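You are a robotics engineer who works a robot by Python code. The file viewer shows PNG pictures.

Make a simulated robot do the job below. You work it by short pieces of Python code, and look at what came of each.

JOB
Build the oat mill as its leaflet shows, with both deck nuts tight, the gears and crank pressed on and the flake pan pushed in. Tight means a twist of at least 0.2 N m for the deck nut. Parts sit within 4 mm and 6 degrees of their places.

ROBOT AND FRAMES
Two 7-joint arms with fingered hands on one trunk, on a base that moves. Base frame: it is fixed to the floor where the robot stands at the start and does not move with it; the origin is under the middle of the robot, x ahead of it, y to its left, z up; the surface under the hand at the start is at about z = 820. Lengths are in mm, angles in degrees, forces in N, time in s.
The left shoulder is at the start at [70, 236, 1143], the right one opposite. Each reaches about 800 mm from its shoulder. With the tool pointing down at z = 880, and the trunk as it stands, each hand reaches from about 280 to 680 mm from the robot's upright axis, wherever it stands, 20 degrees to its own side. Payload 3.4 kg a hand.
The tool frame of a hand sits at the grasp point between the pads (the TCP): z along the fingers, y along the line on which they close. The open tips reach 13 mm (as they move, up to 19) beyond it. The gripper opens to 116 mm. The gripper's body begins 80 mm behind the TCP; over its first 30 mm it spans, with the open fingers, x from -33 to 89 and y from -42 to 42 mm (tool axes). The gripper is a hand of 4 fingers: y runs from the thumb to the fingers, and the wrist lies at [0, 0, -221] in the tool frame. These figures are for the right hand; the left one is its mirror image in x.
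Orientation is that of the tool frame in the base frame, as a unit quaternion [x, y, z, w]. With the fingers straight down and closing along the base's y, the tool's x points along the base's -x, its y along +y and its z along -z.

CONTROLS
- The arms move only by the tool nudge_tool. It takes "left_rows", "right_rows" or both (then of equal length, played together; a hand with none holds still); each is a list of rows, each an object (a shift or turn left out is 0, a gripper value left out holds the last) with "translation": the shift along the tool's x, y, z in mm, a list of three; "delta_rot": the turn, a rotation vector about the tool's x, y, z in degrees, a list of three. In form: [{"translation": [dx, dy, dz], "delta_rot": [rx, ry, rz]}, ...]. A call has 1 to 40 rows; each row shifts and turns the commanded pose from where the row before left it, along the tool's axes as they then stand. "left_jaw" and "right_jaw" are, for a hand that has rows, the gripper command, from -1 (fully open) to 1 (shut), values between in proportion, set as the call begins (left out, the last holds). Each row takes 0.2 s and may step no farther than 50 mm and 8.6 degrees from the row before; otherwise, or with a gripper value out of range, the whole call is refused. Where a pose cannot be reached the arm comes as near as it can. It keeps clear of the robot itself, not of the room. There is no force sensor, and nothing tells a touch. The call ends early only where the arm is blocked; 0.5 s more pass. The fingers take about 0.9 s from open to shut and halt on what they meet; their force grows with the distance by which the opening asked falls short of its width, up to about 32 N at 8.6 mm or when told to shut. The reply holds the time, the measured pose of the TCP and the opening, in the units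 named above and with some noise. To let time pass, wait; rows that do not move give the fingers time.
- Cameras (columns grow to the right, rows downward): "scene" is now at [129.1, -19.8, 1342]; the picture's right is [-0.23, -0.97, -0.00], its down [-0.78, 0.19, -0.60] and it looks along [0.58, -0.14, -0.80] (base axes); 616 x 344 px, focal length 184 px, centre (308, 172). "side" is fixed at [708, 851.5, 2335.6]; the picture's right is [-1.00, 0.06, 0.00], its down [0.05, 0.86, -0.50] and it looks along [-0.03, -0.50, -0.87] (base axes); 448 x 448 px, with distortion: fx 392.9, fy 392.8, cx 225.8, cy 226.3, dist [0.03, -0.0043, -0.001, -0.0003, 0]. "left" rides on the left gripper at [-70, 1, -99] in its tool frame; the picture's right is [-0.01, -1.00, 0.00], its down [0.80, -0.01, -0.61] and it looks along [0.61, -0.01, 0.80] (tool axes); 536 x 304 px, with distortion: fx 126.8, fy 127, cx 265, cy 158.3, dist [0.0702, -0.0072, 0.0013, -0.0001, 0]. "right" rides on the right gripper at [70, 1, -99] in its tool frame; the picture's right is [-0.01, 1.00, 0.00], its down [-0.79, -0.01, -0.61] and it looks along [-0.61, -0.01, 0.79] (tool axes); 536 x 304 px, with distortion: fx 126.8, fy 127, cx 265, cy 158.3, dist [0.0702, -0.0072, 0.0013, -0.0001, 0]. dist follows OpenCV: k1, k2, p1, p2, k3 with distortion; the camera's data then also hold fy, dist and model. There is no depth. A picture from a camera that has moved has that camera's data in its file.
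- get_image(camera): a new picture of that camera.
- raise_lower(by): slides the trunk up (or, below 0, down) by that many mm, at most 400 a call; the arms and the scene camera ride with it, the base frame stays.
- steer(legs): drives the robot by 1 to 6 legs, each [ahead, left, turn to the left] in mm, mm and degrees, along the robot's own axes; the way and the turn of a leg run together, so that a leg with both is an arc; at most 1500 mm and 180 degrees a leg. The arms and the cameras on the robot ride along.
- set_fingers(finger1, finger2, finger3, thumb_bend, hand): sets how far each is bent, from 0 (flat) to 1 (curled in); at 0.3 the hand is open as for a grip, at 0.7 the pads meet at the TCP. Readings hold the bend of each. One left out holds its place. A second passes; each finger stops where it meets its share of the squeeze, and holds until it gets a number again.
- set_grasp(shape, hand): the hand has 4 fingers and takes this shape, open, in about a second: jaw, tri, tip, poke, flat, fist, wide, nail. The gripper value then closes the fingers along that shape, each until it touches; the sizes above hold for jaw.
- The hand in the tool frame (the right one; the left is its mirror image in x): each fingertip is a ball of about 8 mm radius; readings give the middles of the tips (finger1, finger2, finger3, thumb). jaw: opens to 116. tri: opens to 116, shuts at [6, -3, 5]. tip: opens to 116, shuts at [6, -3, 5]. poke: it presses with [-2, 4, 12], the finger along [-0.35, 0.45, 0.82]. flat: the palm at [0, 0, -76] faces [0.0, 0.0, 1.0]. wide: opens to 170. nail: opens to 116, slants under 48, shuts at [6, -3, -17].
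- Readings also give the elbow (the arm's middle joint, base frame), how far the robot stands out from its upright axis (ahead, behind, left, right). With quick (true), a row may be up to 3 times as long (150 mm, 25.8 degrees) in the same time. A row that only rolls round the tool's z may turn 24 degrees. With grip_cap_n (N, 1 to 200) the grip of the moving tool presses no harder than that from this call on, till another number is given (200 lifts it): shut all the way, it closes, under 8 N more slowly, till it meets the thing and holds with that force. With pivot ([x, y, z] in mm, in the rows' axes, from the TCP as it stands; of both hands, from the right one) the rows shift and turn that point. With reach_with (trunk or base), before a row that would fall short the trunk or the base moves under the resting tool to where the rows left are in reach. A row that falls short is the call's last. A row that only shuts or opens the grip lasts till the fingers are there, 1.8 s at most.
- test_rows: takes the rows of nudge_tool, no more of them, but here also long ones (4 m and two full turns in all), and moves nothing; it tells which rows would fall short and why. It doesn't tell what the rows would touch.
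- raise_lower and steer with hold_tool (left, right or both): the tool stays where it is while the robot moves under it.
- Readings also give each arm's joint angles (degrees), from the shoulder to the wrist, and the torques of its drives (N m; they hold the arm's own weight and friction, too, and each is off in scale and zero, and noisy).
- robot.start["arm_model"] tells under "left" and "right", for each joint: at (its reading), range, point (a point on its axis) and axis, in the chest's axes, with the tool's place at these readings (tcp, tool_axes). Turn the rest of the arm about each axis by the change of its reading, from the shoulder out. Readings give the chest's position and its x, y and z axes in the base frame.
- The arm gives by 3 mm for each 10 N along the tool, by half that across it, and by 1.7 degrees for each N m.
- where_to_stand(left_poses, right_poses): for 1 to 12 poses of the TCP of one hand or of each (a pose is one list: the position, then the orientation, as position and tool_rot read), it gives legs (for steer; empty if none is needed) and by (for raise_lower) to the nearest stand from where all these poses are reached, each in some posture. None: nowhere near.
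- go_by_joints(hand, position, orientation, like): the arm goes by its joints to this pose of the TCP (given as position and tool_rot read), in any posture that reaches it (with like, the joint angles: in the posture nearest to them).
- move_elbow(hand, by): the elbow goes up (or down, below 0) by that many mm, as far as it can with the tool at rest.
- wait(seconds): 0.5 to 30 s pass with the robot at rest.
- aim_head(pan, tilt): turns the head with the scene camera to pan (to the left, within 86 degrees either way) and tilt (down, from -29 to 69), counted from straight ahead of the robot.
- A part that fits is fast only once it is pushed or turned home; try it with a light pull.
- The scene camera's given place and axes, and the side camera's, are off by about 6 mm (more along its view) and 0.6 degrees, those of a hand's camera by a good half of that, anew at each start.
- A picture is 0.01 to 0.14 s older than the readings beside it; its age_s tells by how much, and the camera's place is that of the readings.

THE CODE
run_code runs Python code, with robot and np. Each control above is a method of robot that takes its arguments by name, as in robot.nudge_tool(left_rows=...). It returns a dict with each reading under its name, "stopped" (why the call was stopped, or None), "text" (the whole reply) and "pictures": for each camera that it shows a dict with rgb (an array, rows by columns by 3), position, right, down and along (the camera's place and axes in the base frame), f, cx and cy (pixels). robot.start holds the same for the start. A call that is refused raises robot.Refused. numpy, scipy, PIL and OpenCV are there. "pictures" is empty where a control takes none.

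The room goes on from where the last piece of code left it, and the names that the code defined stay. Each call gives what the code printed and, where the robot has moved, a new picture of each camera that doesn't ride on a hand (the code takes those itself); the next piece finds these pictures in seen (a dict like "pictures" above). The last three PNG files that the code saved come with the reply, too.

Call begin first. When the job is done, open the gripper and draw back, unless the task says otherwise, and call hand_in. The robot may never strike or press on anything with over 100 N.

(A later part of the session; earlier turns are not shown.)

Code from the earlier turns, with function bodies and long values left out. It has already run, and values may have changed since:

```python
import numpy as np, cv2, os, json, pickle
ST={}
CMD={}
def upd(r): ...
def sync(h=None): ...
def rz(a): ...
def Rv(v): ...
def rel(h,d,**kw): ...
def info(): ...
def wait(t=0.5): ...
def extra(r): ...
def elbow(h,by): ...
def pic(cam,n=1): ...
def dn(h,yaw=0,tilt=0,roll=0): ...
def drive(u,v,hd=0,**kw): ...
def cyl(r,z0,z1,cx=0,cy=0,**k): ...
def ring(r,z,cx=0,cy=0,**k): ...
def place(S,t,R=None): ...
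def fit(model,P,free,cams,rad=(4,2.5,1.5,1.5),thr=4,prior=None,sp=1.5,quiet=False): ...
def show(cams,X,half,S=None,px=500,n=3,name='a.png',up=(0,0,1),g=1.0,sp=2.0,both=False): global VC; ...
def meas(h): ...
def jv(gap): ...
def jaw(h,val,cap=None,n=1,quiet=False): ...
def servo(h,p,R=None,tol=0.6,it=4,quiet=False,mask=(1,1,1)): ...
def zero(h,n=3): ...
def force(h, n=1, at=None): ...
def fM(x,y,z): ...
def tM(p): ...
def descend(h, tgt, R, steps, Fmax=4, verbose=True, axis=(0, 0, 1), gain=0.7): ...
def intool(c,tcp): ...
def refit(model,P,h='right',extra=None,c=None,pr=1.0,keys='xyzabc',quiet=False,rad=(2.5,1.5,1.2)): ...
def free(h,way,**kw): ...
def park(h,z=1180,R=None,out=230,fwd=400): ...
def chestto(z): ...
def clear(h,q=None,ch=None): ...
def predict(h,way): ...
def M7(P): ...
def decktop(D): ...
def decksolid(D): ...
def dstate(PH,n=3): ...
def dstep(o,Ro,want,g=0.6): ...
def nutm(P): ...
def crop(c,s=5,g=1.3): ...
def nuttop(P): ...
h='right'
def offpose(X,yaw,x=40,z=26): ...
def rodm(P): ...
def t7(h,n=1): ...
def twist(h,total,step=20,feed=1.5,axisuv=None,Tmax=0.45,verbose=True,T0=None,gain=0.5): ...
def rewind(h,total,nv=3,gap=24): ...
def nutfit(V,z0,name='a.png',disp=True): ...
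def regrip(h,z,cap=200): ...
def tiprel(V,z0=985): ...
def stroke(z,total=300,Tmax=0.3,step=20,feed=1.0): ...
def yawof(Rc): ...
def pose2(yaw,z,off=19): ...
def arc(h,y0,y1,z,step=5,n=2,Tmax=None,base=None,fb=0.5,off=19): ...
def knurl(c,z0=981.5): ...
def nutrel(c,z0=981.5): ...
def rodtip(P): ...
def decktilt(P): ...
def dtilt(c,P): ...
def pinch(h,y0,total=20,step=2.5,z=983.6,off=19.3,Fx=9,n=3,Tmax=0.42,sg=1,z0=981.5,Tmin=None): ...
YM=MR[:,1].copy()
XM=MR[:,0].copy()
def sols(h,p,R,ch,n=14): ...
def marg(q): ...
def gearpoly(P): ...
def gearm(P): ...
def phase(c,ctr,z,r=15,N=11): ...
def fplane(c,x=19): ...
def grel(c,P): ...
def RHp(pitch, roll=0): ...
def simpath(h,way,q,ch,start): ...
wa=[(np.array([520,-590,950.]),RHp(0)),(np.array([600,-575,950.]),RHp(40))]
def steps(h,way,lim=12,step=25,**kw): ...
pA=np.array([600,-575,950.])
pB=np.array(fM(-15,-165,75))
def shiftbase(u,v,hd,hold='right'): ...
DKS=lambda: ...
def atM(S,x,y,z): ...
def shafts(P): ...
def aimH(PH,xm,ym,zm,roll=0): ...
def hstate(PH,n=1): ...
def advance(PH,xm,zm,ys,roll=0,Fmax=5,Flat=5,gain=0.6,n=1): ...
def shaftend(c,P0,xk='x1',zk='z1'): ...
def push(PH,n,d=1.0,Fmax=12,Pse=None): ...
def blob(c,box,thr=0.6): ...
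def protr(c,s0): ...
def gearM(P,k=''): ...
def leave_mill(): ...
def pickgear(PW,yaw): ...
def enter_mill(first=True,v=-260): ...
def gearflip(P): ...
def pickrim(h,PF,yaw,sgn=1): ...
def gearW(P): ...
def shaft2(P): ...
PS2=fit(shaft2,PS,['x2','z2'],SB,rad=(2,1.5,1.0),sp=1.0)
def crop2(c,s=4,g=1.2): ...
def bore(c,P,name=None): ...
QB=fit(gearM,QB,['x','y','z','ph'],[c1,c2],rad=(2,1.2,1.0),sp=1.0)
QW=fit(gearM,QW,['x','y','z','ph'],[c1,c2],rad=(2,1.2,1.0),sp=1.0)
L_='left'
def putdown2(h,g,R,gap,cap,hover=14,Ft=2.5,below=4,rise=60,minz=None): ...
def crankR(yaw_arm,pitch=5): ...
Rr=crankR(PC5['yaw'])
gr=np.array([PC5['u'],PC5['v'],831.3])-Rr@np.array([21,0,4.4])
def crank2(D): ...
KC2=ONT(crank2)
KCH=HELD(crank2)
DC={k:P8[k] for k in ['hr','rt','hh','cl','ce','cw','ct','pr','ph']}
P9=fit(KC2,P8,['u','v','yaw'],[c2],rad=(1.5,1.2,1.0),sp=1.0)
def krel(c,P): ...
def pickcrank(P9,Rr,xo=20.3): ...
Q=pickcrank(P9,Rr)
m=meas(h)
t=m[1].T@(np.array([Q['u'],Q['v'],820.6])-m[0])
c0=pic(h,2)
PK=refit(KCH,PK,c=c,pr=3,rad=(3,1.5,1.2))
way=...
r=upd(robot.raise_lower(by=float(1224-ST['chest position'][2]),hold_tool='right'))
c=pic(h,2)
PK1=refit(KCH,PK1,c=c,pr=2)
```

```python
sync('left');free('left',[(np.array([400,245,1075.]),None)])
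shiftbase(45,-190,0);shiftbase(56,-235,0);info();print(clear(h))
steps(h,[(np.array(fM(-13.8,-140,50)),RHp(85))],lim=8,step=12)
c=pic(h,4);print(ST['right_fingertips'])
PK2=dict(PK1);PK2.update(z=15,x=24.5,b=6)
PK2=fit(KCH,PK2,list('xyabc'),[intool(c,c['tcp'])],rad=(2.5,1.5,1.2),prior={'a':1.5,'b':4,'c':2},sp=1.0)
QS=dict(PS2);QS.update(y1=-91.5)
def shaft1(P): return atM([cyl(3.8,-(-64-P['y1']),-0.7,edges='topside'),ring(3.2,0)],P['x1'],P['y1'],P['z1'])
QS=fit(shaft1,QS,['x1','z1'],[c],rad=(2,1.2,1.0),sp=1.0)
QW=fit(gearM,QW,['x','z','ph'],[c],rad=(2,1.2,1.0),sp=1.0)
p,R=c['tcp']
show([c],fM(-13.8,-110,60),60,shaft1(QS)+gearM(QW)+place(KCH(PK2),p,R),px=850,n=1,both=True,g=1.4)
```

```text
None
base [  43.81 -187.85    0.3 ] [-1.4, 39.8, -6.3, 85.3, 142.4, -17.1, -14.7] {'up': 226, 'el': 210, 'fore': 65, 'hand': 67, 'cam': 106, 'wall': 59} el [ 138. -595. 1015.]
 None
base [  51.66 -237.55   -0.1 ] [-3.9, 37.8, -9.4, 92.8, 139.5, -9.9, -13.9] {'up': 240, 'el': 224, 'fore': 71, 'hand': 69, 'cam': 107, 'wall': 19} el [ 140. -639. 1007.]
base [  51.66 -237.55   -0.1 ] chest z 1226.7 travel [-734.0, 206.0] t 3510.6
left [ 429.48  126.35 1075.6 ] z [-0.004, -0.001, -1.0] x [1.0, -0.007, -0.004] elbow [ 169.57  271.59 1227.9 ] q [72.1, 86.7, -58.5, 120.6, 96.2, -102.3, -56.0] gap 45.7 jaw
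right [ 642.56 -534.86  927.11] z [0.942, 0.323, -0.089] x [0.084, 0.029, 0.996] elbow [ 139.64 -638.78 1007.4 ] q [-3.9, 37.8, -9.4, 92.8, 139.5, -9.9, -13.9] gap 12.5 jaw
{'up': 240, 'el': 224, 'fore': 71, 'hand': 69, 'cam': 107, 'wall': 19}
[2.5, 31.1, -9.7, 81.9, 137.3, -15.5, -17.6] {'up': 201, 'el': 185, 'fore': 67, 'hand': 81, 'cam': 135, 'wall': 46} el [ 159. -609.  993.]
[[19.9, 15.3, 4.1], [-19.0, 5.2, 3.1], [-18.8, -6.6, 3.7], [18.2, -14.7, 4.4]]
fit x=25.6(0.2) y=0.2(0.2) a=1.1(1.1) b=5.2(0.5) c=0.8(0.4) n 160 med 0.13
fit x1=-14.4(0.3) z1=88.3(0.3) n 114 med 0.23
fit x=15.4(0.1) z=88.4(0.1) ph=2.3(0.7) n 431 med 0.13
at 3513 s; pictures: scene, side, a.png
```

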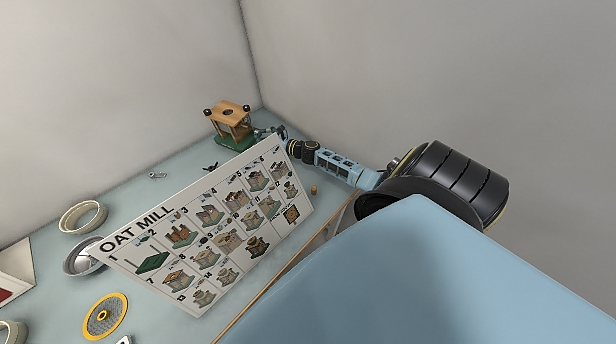

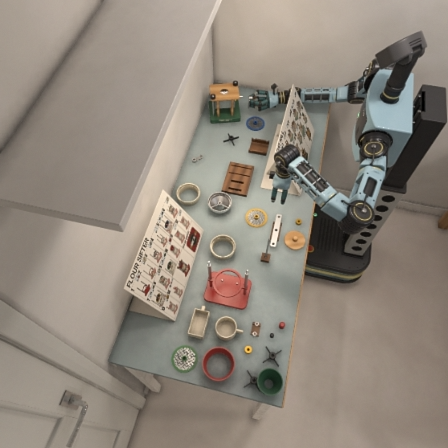

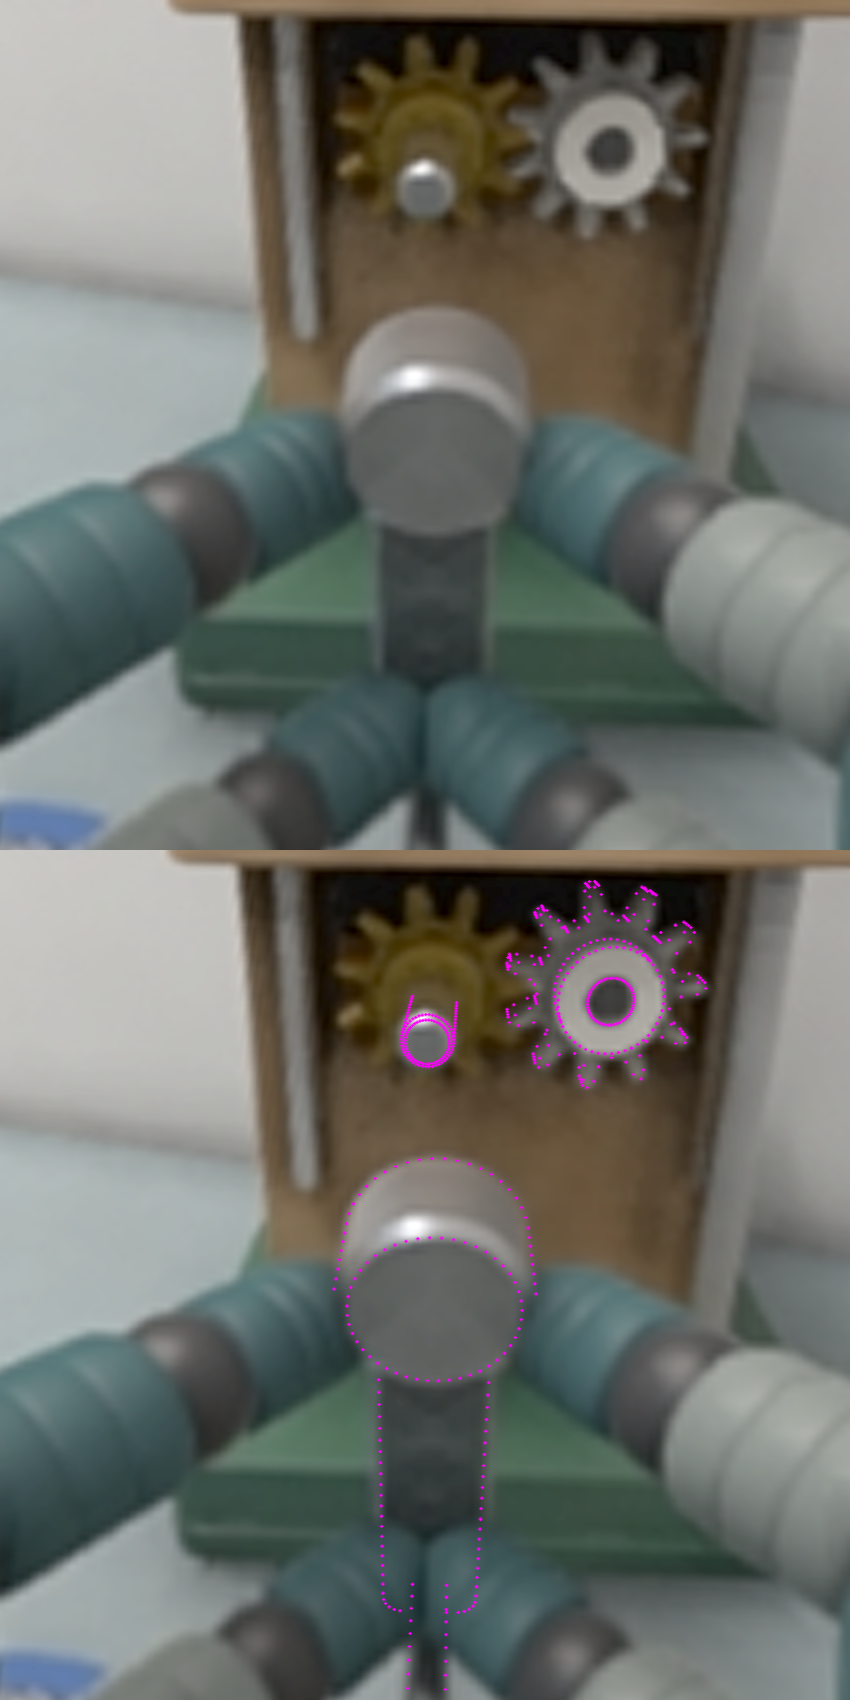

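```python
def asH(P):
    d=Rv([P['a'],P['b'],P['c']])@P['R0']@np.array([0,0,-1.]);w=np.cross([0,0,1.],d);w=w/np.linalg.norm(w)*np.degrees(np.arccos(d[2]))
    return dict(x=P['x'],y=P['y'],z=P['z'],a=w[0],b=w[1],c=0)
PA=asH(PK2);print(PA)
PA['a']*=0.6
steps(h,[aimH(PA,-14.5,-112,88.5)],lim=8,step=10)
advance(PA,-14.5,88.5,[-106,-101,-99],Fmax=30,Flat=30,gain=0.7)
def lookK(P,keys='xyabc'):
    c=pic(h,3)
    P=fit(KCH,P,list(keys),[intool(c,c['tcp'])],rad=(2,1.5,1.2),prior={'a':1.0,'b':2,'c':2},sp=1.0)
    Qw=fit(gearM,QW,['x','z'],[c],rad=(2,1.2,1.0),sp=1.0)
    p,R=c['tcp'];X=np.array(tM(p+R@np.array([P['x'],P['y'],P['z']])));print('bore rel shaft',X[0]-(Qw['x']-30.3),X[2]-Qw['z'],'y',X[1])
    return c,P,Qw
c,PK2,Qw=lookK(PK2);print(ST['right_joint angles'],clear(h))
p,R=c['tcp'];show([c],fM(-13.8,-100,75),50,gearM(Qw)+place(KCH(PK2),p,R),px=750,n=1,both=True,g=1.4)
```

```text
{'x': 25.612706653320448, 'y': 0.24002456983425285, 'z': 15, 'a': np.float64(0.9819675870306162), 'b': np.float64(10.52855863963695), 'c': 0}
[8.6, 44.7, -24.7, 87.9, 139.0, -2.2, -4.7] {'up': 228, 'el': 212, 'fore': 67, 'hand': 69, 'cam': 133, 'wall': 0} el [ 177. -657. 1032.]
Traceback (most recent call last):
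  File "code350", line 7, in <module>
    steps(h,[aimH(PA,-14.5,-112,88.5)],lim=8,step=10)
    ~~~~~^^^^^^^^^^^^^^^^^^^^^^^^^^^^^^^^^^^^^^^^^^^^
  File "code267", line 4, in steps
    if min(cl.values())<lim: raise RuntimeError('close')
                             ^^^^^^^^^^^^^^^^^^^^^^^^^^^
RuntimeError: close
at 3514 s; pictures: scene, side
```

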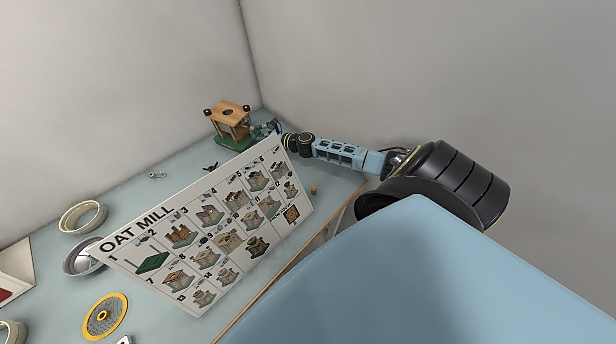

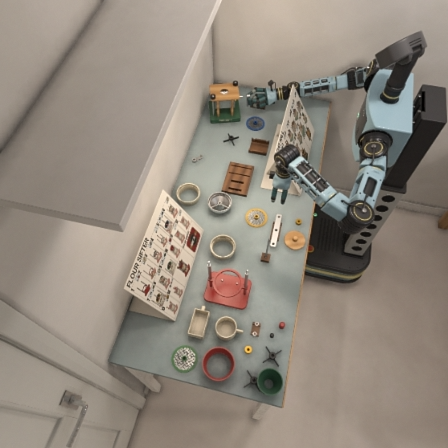

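```python
print(ST['stopped'],ST['right_joint torques'],meas(h)[0]-CMD[h][0])
shiftbase(52,-185,0);info();print(clear(h))
predict(h,[aimH(PA,-14.5,-100,88.5),aimH(PA,-14.5,-76,88.5)])
```

```text
None [8.74, 6.24, 4.62, 3.9, 0.07, -0.16, 0.02] [ 1.18 -0.66  0.4 ]
 None
base [  51.39 -180.89    0.  ] [6.4, 45.3, -17.2, 82.7, 138.7, -11.0, -4.9] {'up': 209, 'el': 193, 'fore': 58, 'hand': 68, 'cam': 132, 'wall': 47} el [ 170. -606. 1034.]
base [  51.39 -180.89    0.  ] chest z 1226.4 travel [-734.0, 206.0] t 3517.1
left [ 429.51  179.02 1076.3 ] z [-0.004, -0.001, -1.0] x [1.0, -0.005, -0.004] elbow [ 168.25  324.88 1230.3 ] q [72.1, 86.7, -58.5, 120.7, 96.2, -102.3, -55.9] gap 45.7 jaw
right [ 676.14 -528.02  916.81] z [0.936, 0.303, -0.18] x [0.171, 0.058, 0.984] elbow [ 169.92 -606.06 1033.8 ] q [6.4, 45.3, -17.2, 82.7, 138.7, -11.0, -4.9] gap 12.5 jaw
{'up': 209, 'el': 193, 'fore': 58, 'hand': 68, 'cam': 132, 'wall': 47}
predict True [ 16.  43. -24.  75. 137. -12.  -3.] {'up': 176, 'el': 160, 'fore': 50, 'hand': 72, 'cam': 141, 'wall': 49}
at 3517 s; pictures: scene, side
```

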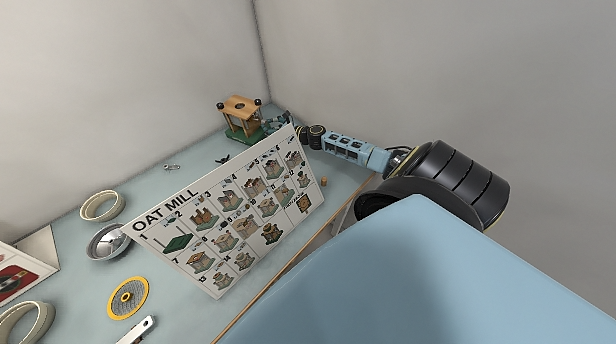

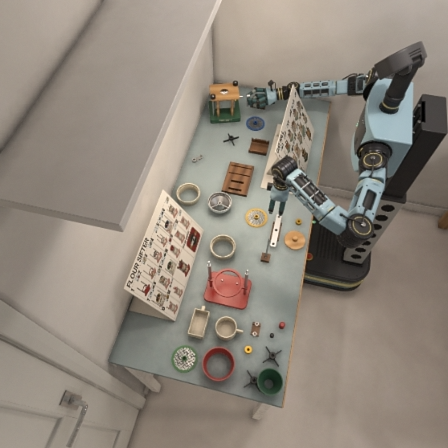

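```python
sync(h)
advance(PA,-14.2,88.7,[-108,-103,-100,-99.5],Fmax=30,Flat=30,gain=0.7)
def lookK(P,keys='xyabc'):
    c=pic(h,3)
    P=fit(KCH,P,list(keys),[intool(c,c['tcp'])],rad=(2,1.5,1.2),prior={'a':1.0,'b':2,'c':2},sp=1.0)
    Qw=fit(gearM,QW,['x','z'],[c],rad=(2,1.2,1.0),sp=1.0)
    p,R=c['tcp'];X=np.array(tM(p+R@np.array([P['x'],P['y'],P['z']])));print('bore rel shaft',X[0]-(Qw['x']-30.3),X[2]-Qw['z'],'y',X[1])
    return c,P,Qw
c,PK2,Qw=lookK(PK2);print(ST['right_joint angles'],clear(h))
p,R=c['tcp'];show([c],fM(-13.8,-100,68),58,gearM(Qw)+place(KCH(PK2),p,R),px=800,n=1,both=True,g=1.4)
```

```text
y -108 front [ -15.86 -108.92   87.9 ] F [  3.94  34.46 -13.55] cmd 0.8
y -103 front [ -13.43 -102.19   88.95] F [  4.    35.31 -14.04] cmd -0.0
y -100 front [ -13.68 -100.21   88.58] F [  4.    35.65 -14.38] cmd 0.1
y -99.5 front [-15.37 -99.61  88.89] F [  3.64  33.63 -13.57] cmd 0.2
fit x=25.9(0.2) y=0.2(0.3) a=0.3(1.3) b=5.0(0.5) c=0.7(0.5) n 166 med 0.16
fit x=15.3(0.1) z=88.7(0.1) n 402 med 0.14
bore rel shaft -0.4212277980117456 0.46336508867563 y -99.56008832820834
[9.8, 44.6, -19.4, 80.1, 138.0, -11.7, -4.2] {'up': 199, 'el': 183, 'fore': 57, 'hand': 72, 'cam': 139, 'wall': 50}
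at 3521 s; pictures: scene, side, a.png
```

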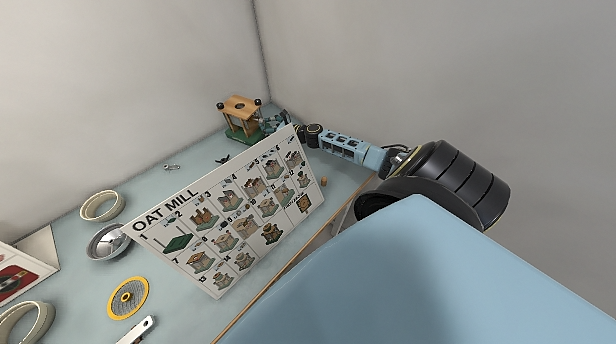

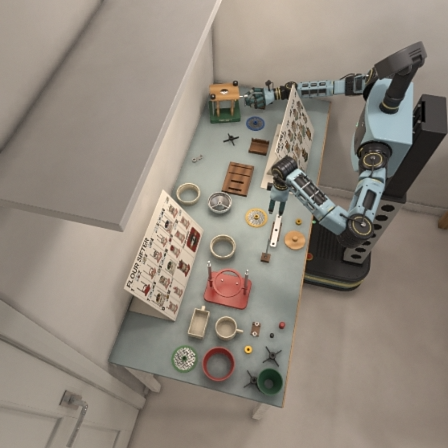

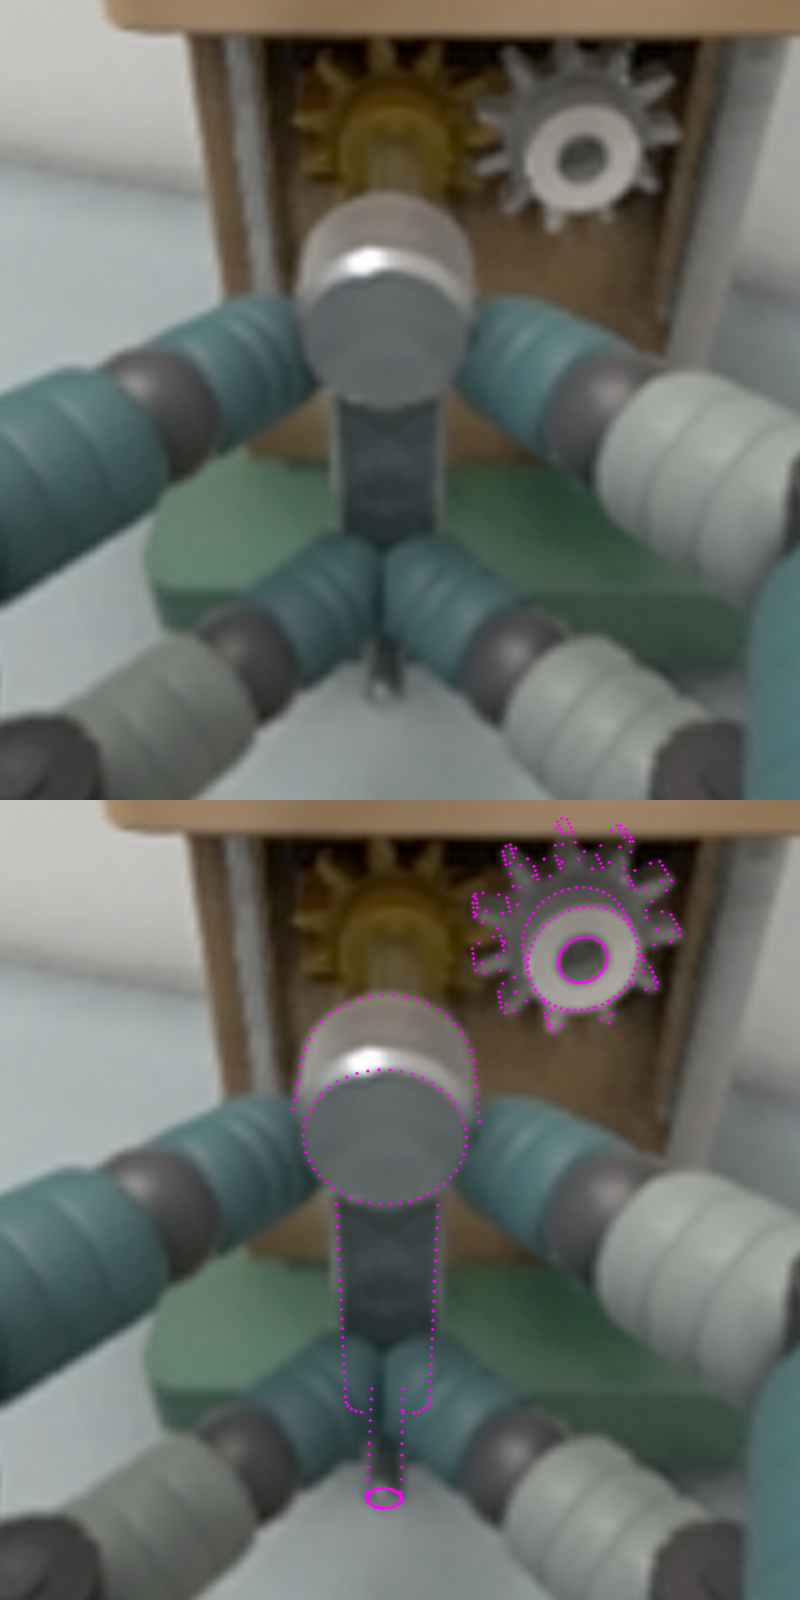

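```python
PA=asH(PK2);zero(h)
ok=advance(PA,-14.7,88.7,[-97,-95,-93.5,-92,-90.5,-89,-87.5],Fmax=4.5,Flat=4,gain=0.5,n=2)
c,PK3,Qw=lookK(PK2);print(ST['right_fingertips'])
p,R=c['tcp'];show([c],fM(-13.8,-100,68),58,gearM(Qw)+place(KCH(PK3),p,R),px=800,n=1,both=True,g=1.4)
```

```text
y -97 front [-14.5  -97.44  88.77] F [ 0.22  0.95 -0.38] cmd 1.3
y -95 front [-14.13 -94.08  88.82] F [ 0.01 -0.09 -0.27] cmd 0.4
y -93.5 front [-13.98 -93.66  88.57] F [ 0.01 -1.26  0.54] cmd 0.9
y -92 front [-14.2  -91.32  89.59] F [-0.16 -2.45  0.63] cmd 0.2
y -90.5 front [-13.62 -90.83  89.11] F [-0.17 -1.42  0.24] cmd 0.5
y -89 front [-13.99 -88.56  89.25] F [-0.13 -3.71  0.6 ] cmd 0.0
y -87.5 front [-15.06 -88.84  88.7 ] F [ 0.89 -1.48  0.21] cmd 1.4
fit x=26.2(0.2) y=0.5(0.2) a=-0.5(1.3) b=5.7(0.5) c=0.4(0.5) n 143 med 0.11
fit x=16.2(0.1) z=89.4(0.1) n 397 med 0.15
bore rel shaft -0.8566152489512042 -0.4286347011213536 y -88.84091369709773
[[19.9, 15.3, 4.1], [-19.0, 5.2, 3.1], [-18.8, -6.6, 3.7], [18.5, -15.0, 3.4]]
at 3531 s; pictures: scene, side, a.png
```

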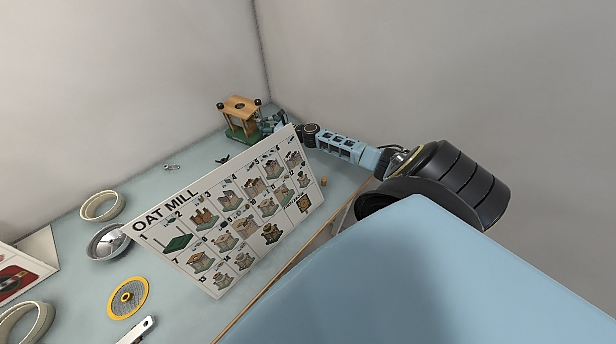

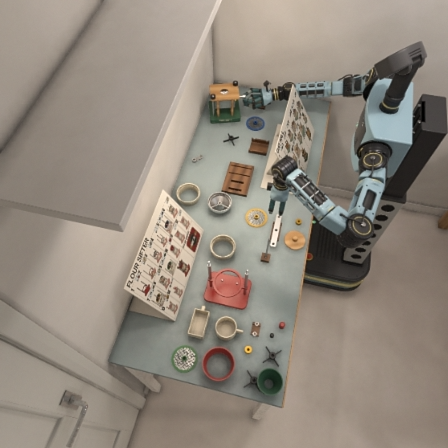

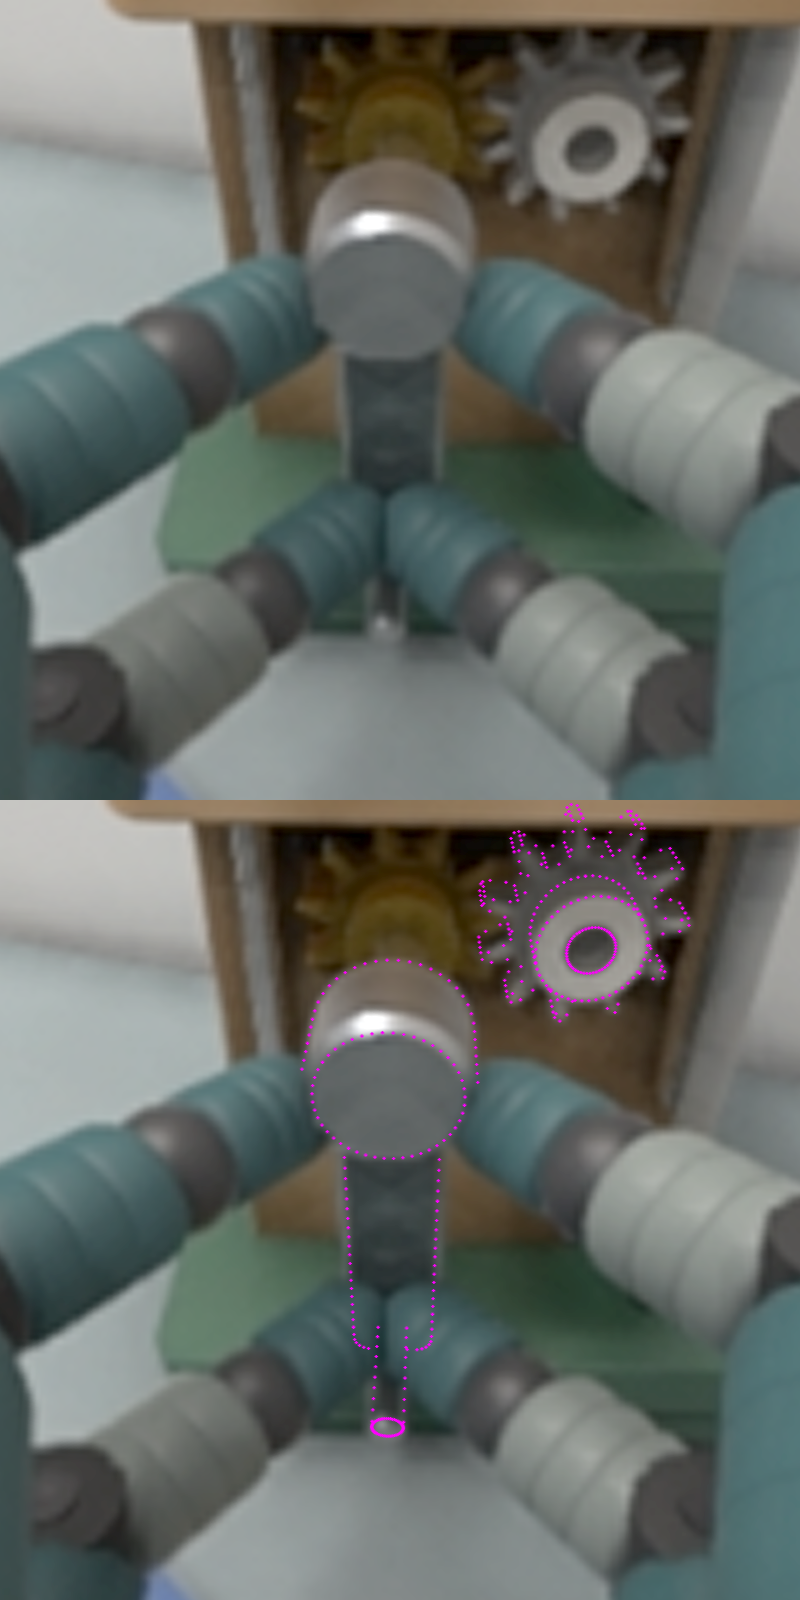

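```python
ok=advance(PA,-14.3,89.0,[-86,-84.5,-83,-81.5,-80,-78.5,-77],Fmax=6,Flat=4,gain=0.4,n=2)
c,PK3,Qw=lookK(PK3,'xyzabc');print(ST['right_fingertips'])
p,R=c['tcp'];show([c],fM(-13.8,-95,68),58,gearM(Qw)+place(KCH(PK3),p,R),px=800,n=1,both=True,g=1.4)
```

```text
y -86 front [-15.38 -85.4   88.  ] F [ 0.54 -0.35 -0.5 ] cmd 0.8
y -84.5 front [-14.9  -84.12  89.27] F [-0.02 -2.4   0.23] cmd 0.5
y -83 front [-14.69 -82.9   87.41] F [-0.45 -4.03  1.26] cmd 0.3
y -81.5 front [-14.47 -80.74  88.65] F [ 0.02 -1.93 -0.99] cmd -0.4
y -80 front [-13.96 -79.9   88.32] F [-0.52 -4.67 -0.13] cmd -0.5
y -78.5 front [-13.51 -78.89  89.23] F [-0.61 -5.09 -0.54] cmd -0.1
y -77 front [-14.23 -77.53  89.65] F [-0.59 -4.38 -0.92] cmd 0.3
fit x=26.5(0.5) y=0.6(0.2) z=13.0(1.1) a=0.6(1.2) b=6.1(0.7) c=-1.2(0.5) n 145 med 0.09
fit x=16.2(0.2) z=89.4(0.2) n 338 med 0.21
bore rel shaft 0.3672214345487852 1.3649273987348778 y -79.20627193179719
[[19.9, 15.3, 4.1], [-19.0, 3.5, 3.1], [-18.5, -6.5, 2.6], [18.6, -13.8, 3.7]]
at 3540 s; pictures: scene, side, a.png
```

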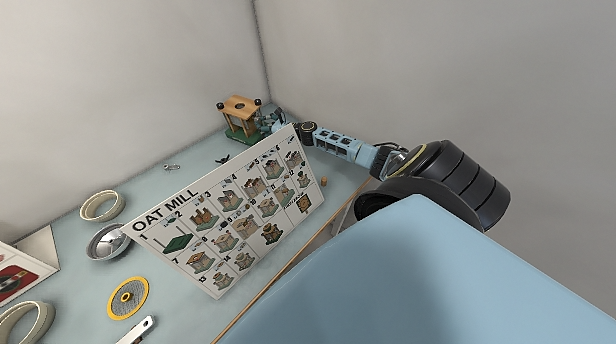

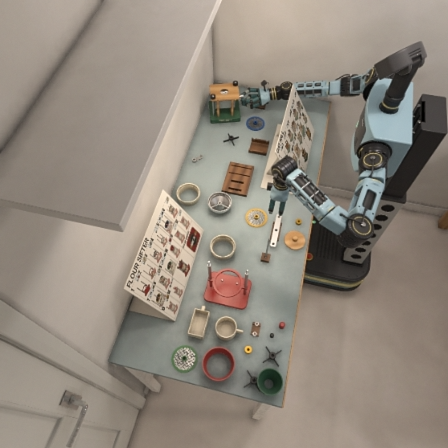

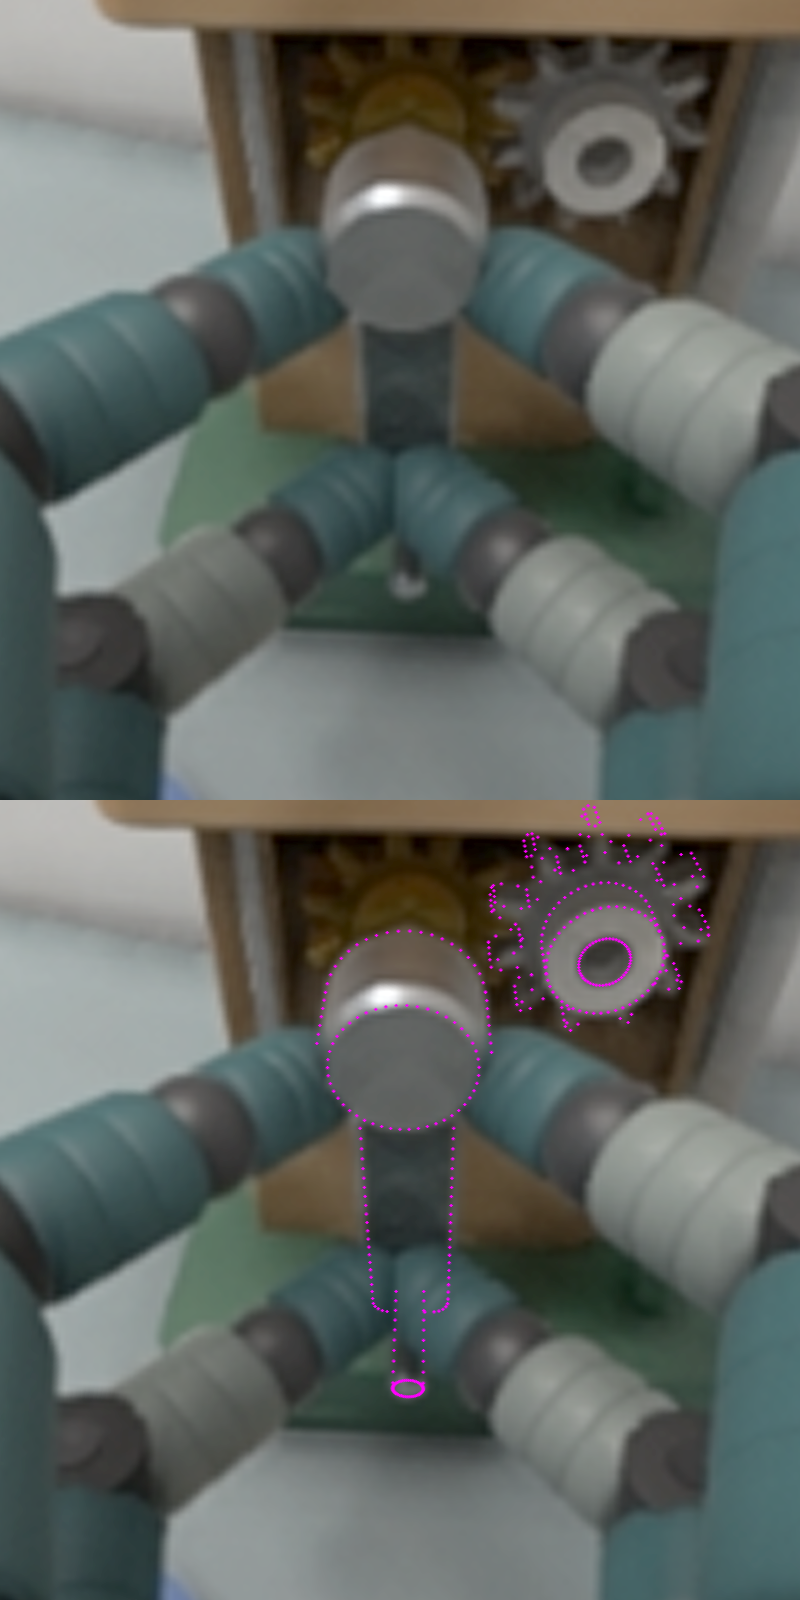

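```python
push(PA,5,d=1.0,Fmax=11)
c,PK3,Qw=lookK(PK3,'xyzabc');print(ST['right_fingertips'])
p,R=c['tcp'];show([c],fM(-13.8,-95,68),58,gearM(Qw)+place(KCH(PK3),p,R),px=800,n=1,both=True,g=1.4)
```

```text
front [-14.11 -77.38  89.75] F [-0.43 -4.6  -0.62] cmd 1.3 
front [-14.56 -76.55  89.41] F [-0.52 -8.43 -1.22] cmd 2.1 
front [-14.76 -77.02  88.99] F [ -0.41 -11.17  -2.22] cmd 2.9 
limit
fit x=26.4(0.5) y=0.6(0.2) z=12.4(1.0) a=0.3(1.3) b=6.4(0.7) c=-0.9(0.5) n 145 med 0.09
fit x=16.0(0.1) z=89.1(0.1) n 369 med 0.18
bore rel shaft -0.09558198011566787 0.9616659020739036 y -79.3762424654222
[[19.9, 15.3, 4.1], [-19.0, 3.5, 3.1], [-18.5, -6.5, 2.6], [18.6, -13.8, 3.7]]
at 3543 s; pictures: scene, side, a.png
```

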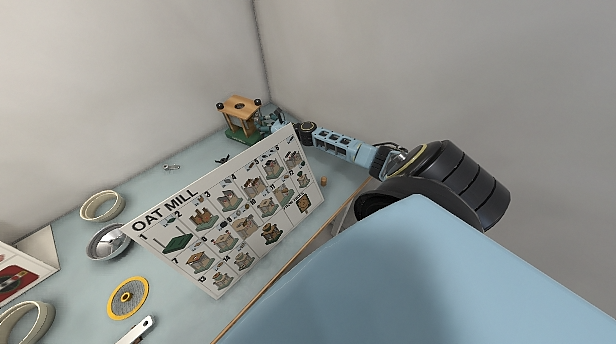

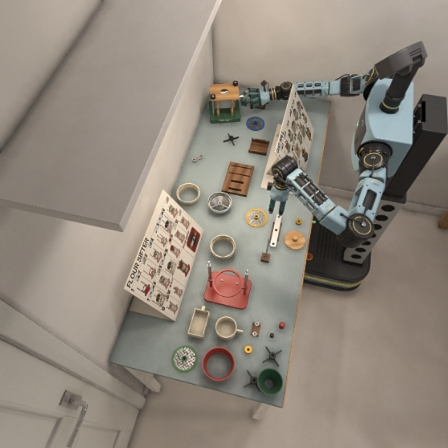

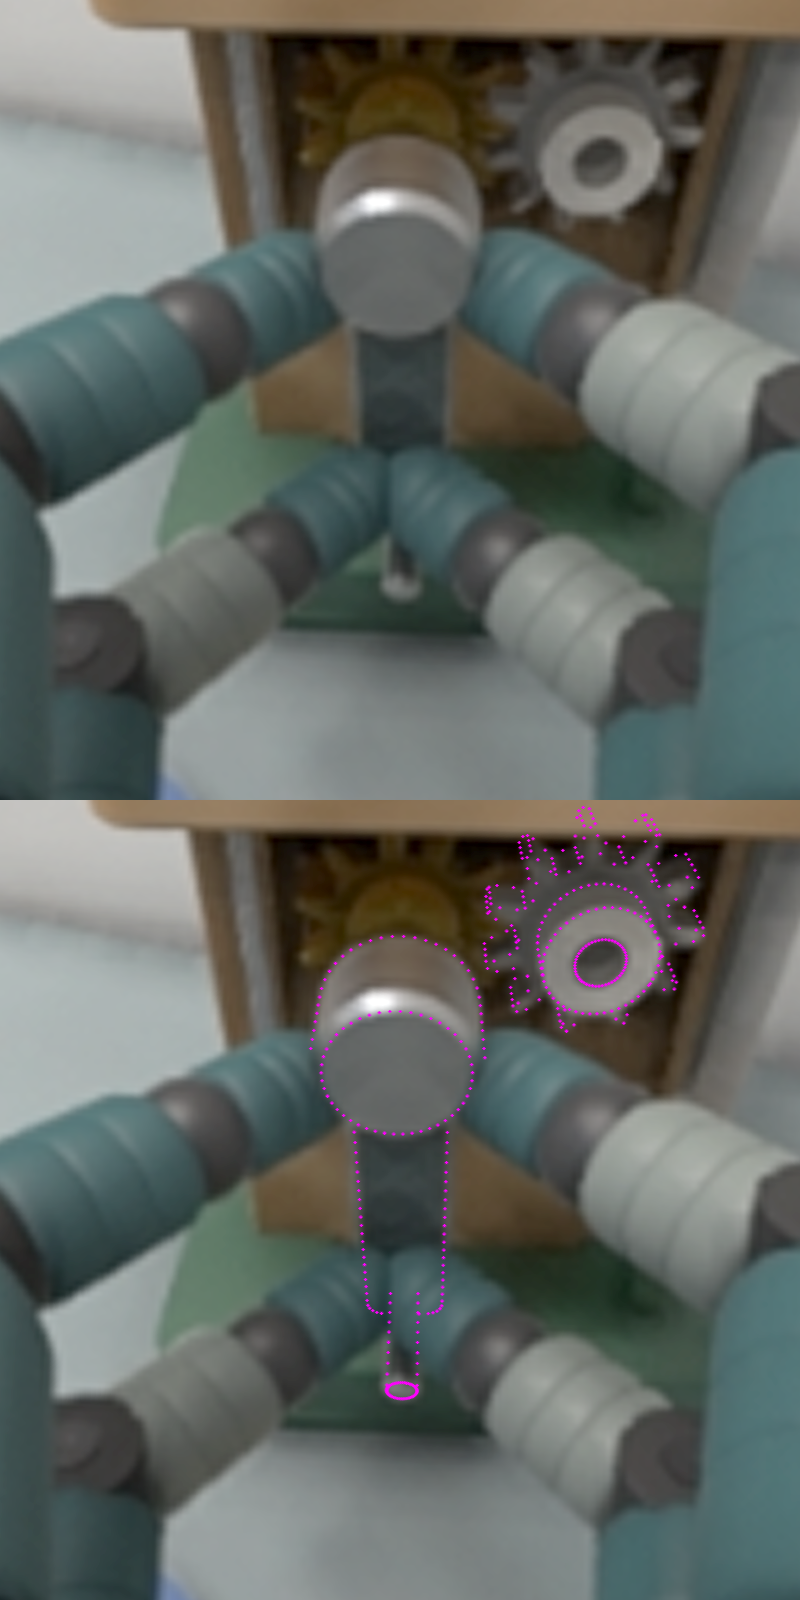

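```python
for i in range(11):
    rel(h,-YM*0.9,step=3,tol=20);X,F=hstate(PA,3);lag=(CMD[h][0]-meas(h)[0])@YM;print('front',X,'F',F,'cmd %.1f'%lag)
    if F[1]>2.5 or X[1]<-84 or lag<-1.7: break
c,PK4,Qw=lookK(PK3,'xyzabc');print(ST['right_fingertips'])
QB1=fit(gearM,QB,['x','y','z'],[c],rad=(2,1.2,1.0),sp=1.0)
p,R=c['tcp'];show([c],fM(-13.8,-95,68),58,gearM(Qw)+place(KCH(PK4),p,R),px=800,n=1,both=True,g=1.4)
```

```text
front [-15.67 -76.6   90.12] F [ 0.16 -6.21 -1.85] cmd 2.2
front [-15.47 -77.2   89.44] F [-0.18 -6.83 -0.92] cmd 1.4
front [-15.16 -77.89  88.89] F [-0.13 -3.84 -0.97] cmd 1.4
front [-15.05 -77.58  88.24] F [-0.12 -2.69 -0.69] cmd 0.1
front [-14.85 -78.94  88.28] F [-0.12 -1.56 -0.93] cmd 0.7
front [-14.19 -80.55  87.8 ] F [-0.15 -1.72 -0.46] cmd 1.2
front [-15.26 -80.07  87.4 ] F [ 0.23 -1.91 -0.09] cmd -0.3
front [-15.58 -80.03  87.83] F [-0.11 -1.53 -1.12] cmd -1.1
front [-15.06 -81.53  88.17] F [-0.36 -2.45 -0.84] cmd -0.6
front [-14.38 -82.22  87.67] F [-0.1  -0.28 -1.35] cmd -0.3
front [-14.94 -82.92  87.82] F [-0.2   1.76 -1.7 ] cmd -0.7
fit x=28.4(1.1) y=0.3(0.3) z=8.6(1.9) a=0.4(1.1) b=6.3(2.0) c=1.7(0.9) n 82 med 0.2
fit x=16.4(0.2) z=88.1(0.2) n 358 med 0.2
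bore rel shaft -0.32806956778376417 2.5727441497740813 y -89.03428092202343
[[18.6, 12.5, 4.1], [-18.8, 3.9, 3.3], [-19.2, -6.4, 2.7], [19.4, -13.7, 4.5]]
fit x=-14.4(0.3) y=-46.9(2.3) z=89.1(1.0) n 190 med 0.17
at 3561 s; pictures: scene, side, a.png
```

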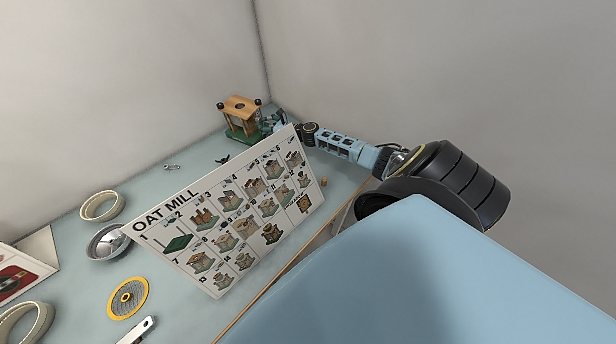

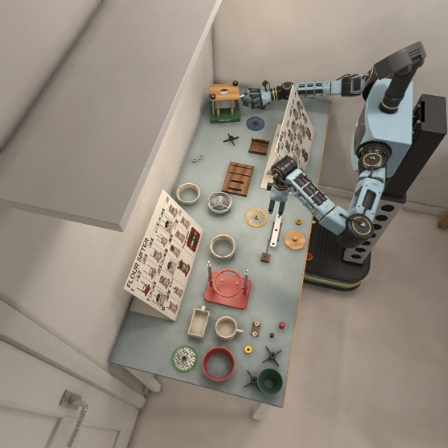

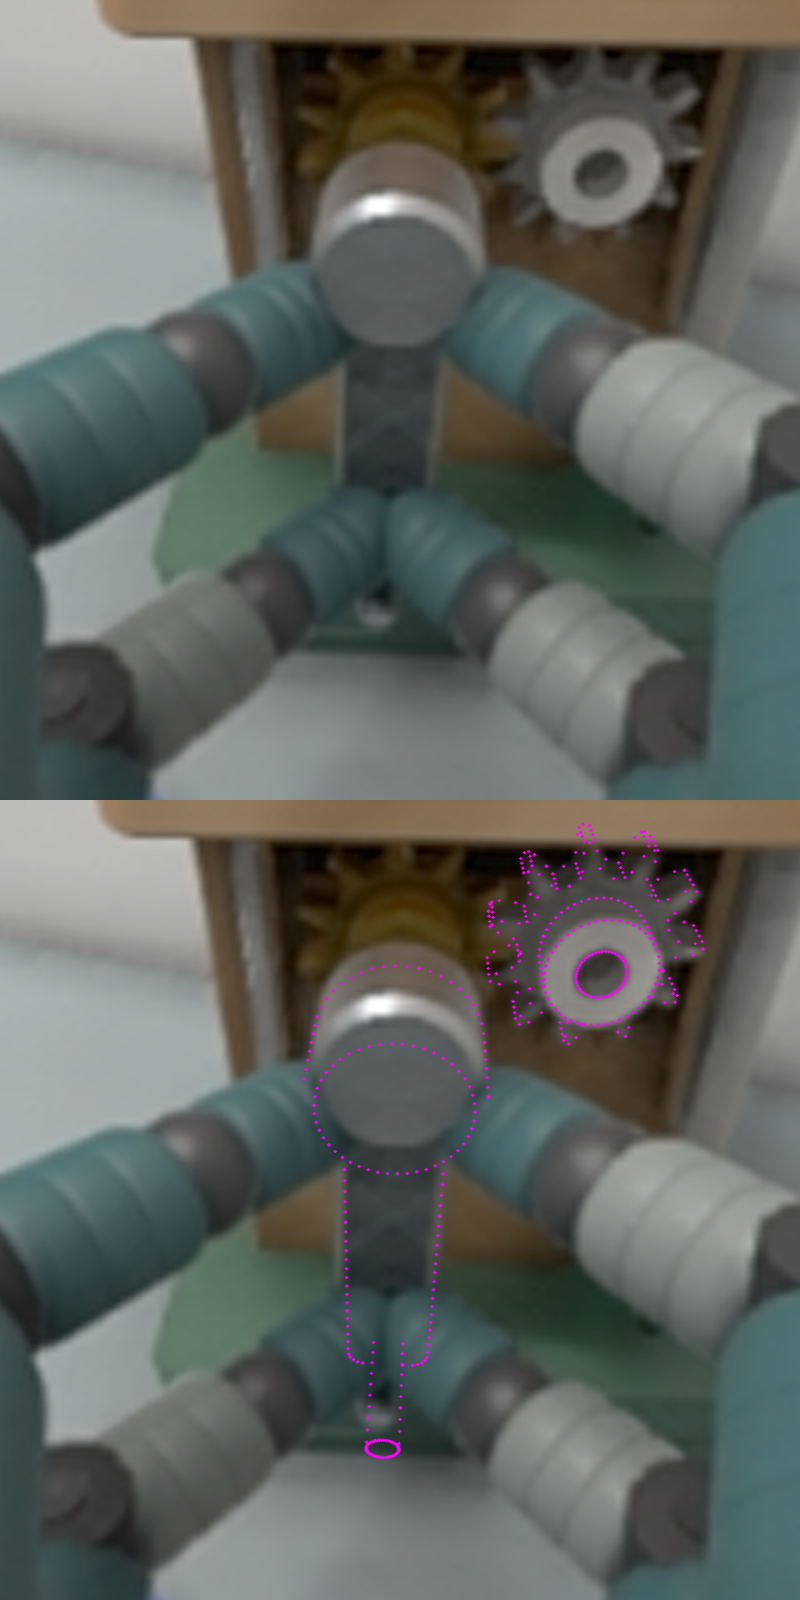

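```python
jaw(h,jv(34),cap=12,n=3);wait(0.8)
rel(h,-YM*30,step=6,tol=20)
rel(h,-YM*12,step=6,tol=20);print(clear(h))
c1=pic(h,3)
def crankM(P): 
    Rk=np.column_stack([-np.array([0,0,1.]),np.cross(-YM,-np.array([0,0,1.])),-YM])
    return place(crank2(DC),np.array(fM(P['x'],P['y'],P['z'])),Rv(P.get('tx',0)*XM+np.array([0,0,P.get('tz',0)]))@Rk@rz(P['ph']))
QK=dict(x=-14.2,y=-81,z=89,ph=0,tx=0,tz=0)
QK=fit(crankM,QK,['x','y','ph'],[c1],rad=(3,2,1.2,1.0),sp=1.0)
Qw=fit(gearM,QW,['x','z'],[c1],rad=(2,1.2,1.0),sp=1.0)
show([c1],fM(-13.8,-90,65),60,crankM(QK),px=800,n=1,both=True,g=1.4)
```

```text
right jaw 0.41 gap 34.8 tips [[18.9, 24.9, 3.6], [-19.4, 25.4, 3.7], [-19.2, -25.1, 4.2], [19.2, -24.9, 5.2]]
{'up': 220, 'el': 204, 'fore': 65, 'hand': 71, 'cam': 124, 'wall': 45}
fit x=-13.4(0.4) y=-81.8(0.6) ph=1.6(0.7) n 191 med 0.29
fit x=16.7(0.2) z=87.4(0.2) n 380 med 0.14
at 3566 s; pictures: scene, side, a.png
```

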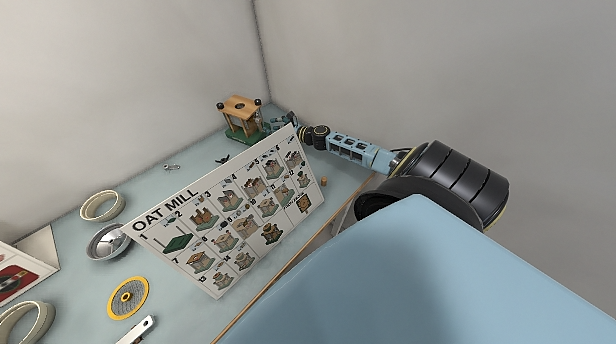

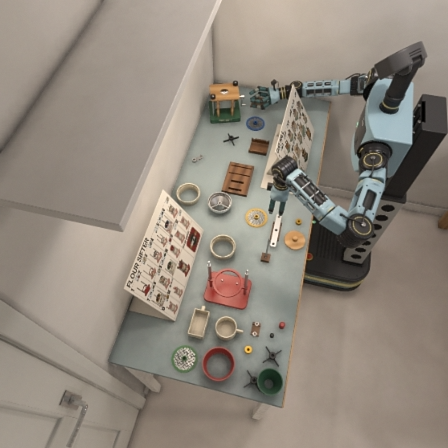

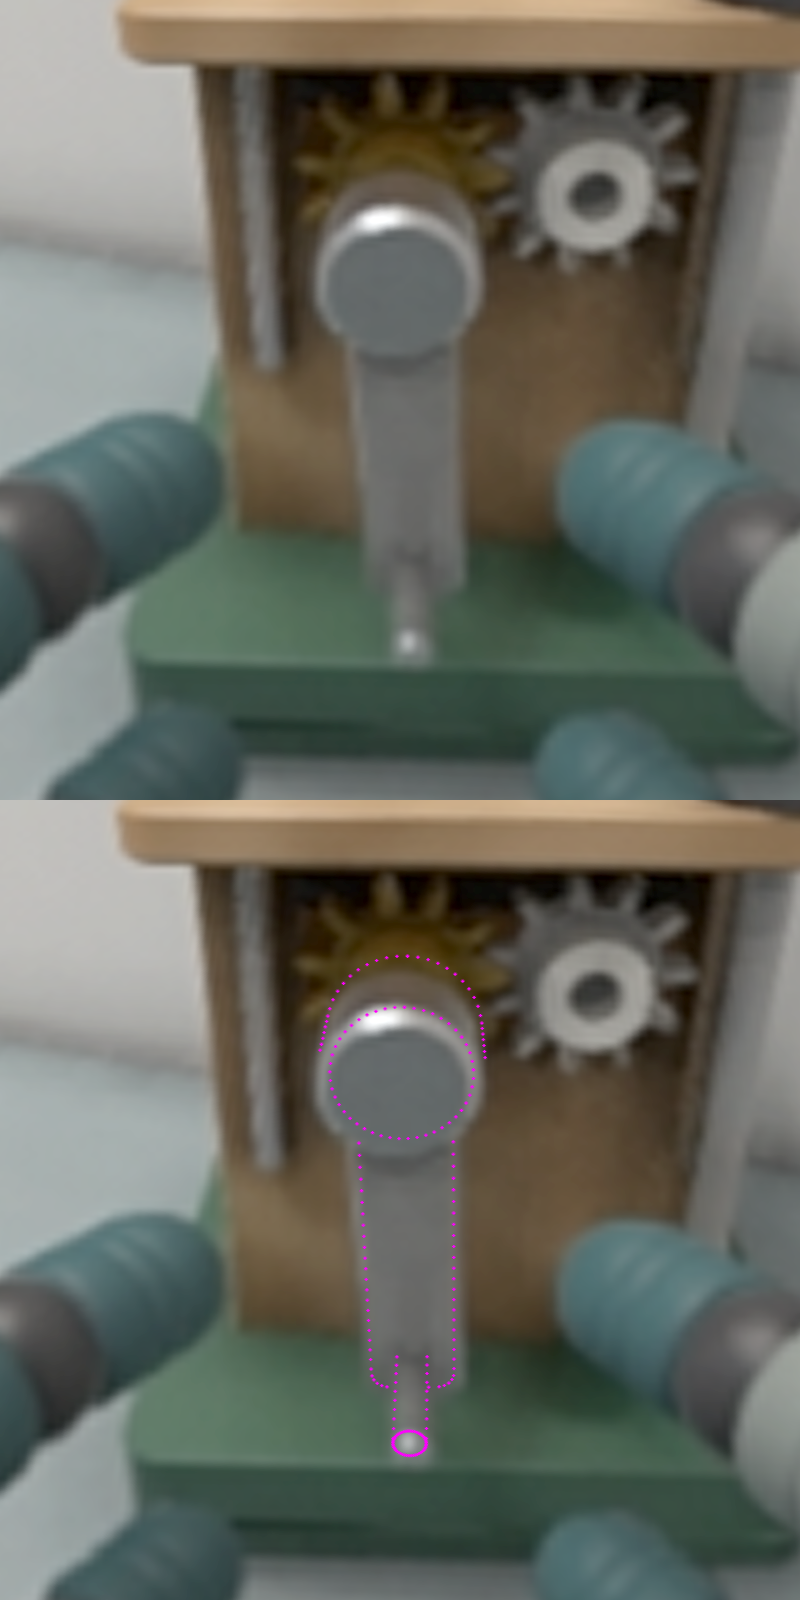

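```python
jaw(h,1,cap=200)
PT5=dict(x=19,y=0,z=12.5,a=0,b=8,c=0)
advance(PT5,-14.2,89,[-116,-108,-104],Fmax=60,Flat=60,gain=0.7);zero(h)
advance(PT5,-14.2,89,[-102,-100,-98.5,-97],Fmax=6,Flat=5,gain=0.5,n=2)
push(PT5,12,d=1.0,Fmax=15)
c=pic(h,2);print(ST['right_fingertips'])
show([c],fM(-13.8,-90,65),60,None,px=800,n=1,g=1.4)
```

```text
right jaw 1 gap 0.0 tips [[18.5, 5.8, 5.4], [-18.5, 5.2, 4.8], [-19.9, -6.1, 5.0], [18.9, -3.6, 3.8]]
y -116 front [ -13.86 -115.74   85.82] F [0.06 0.47 0.12] cmd 1.1
y -108 front [ -14.67 -107.5    88.38] F [ 0.46 -1.75  0.96] cmd 0.7
y -104 front [ -14.32 -104.43   88.19] F [ 0.39 -1.24  0.58] cmd 1.2
y -102 front [ -14.63 -101.9    89.18] F [ 0.32 -1.7  -0.05] cmd 1.0
y -100 front [-14.78 -99.87  88.94] F [ 0.38 -1.2   0.32] cmd 0.8
y -98.5 front [-13.94 -99.07  88.9 ] F [ 0.3  -1.78 -0.56] cmd 1.4
y -97 front [-13.89 -98.2   89.63] F [-0.23 -4.98  1.08] cmd 2.6
front [-13.89 -98.    89.59] F [ 0.02 -7.83  1.72] cmd 3.3 
front [-13.75 -97.98  89.76] F [ 0.1  -8.53  2.07] cmd 4.2 
front [-13.72 -97.77  89.69] F [  0.32 -10.73   2.12] cmd 4.9 
front [-13.42 -97.41  89.02] F [ -0.55 -11.82   1.46] cmd 5.6 
front [-12.74 -97.11  89.15] F [ -0.41 -12.4   -0.13] cmd 6.4 
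front [-12.69 -97.01  89.16] F [  0.28 -16.07   0.76] cmd 7.2 
limit
[[18.5, 5.1, 4.1], [-19.1, 3.7, 4.2], [-18.6, -5.1, 4.3], [18.9, -2.8, 3.4]]
at 3583 s; pictures: scene, side, a.png
```

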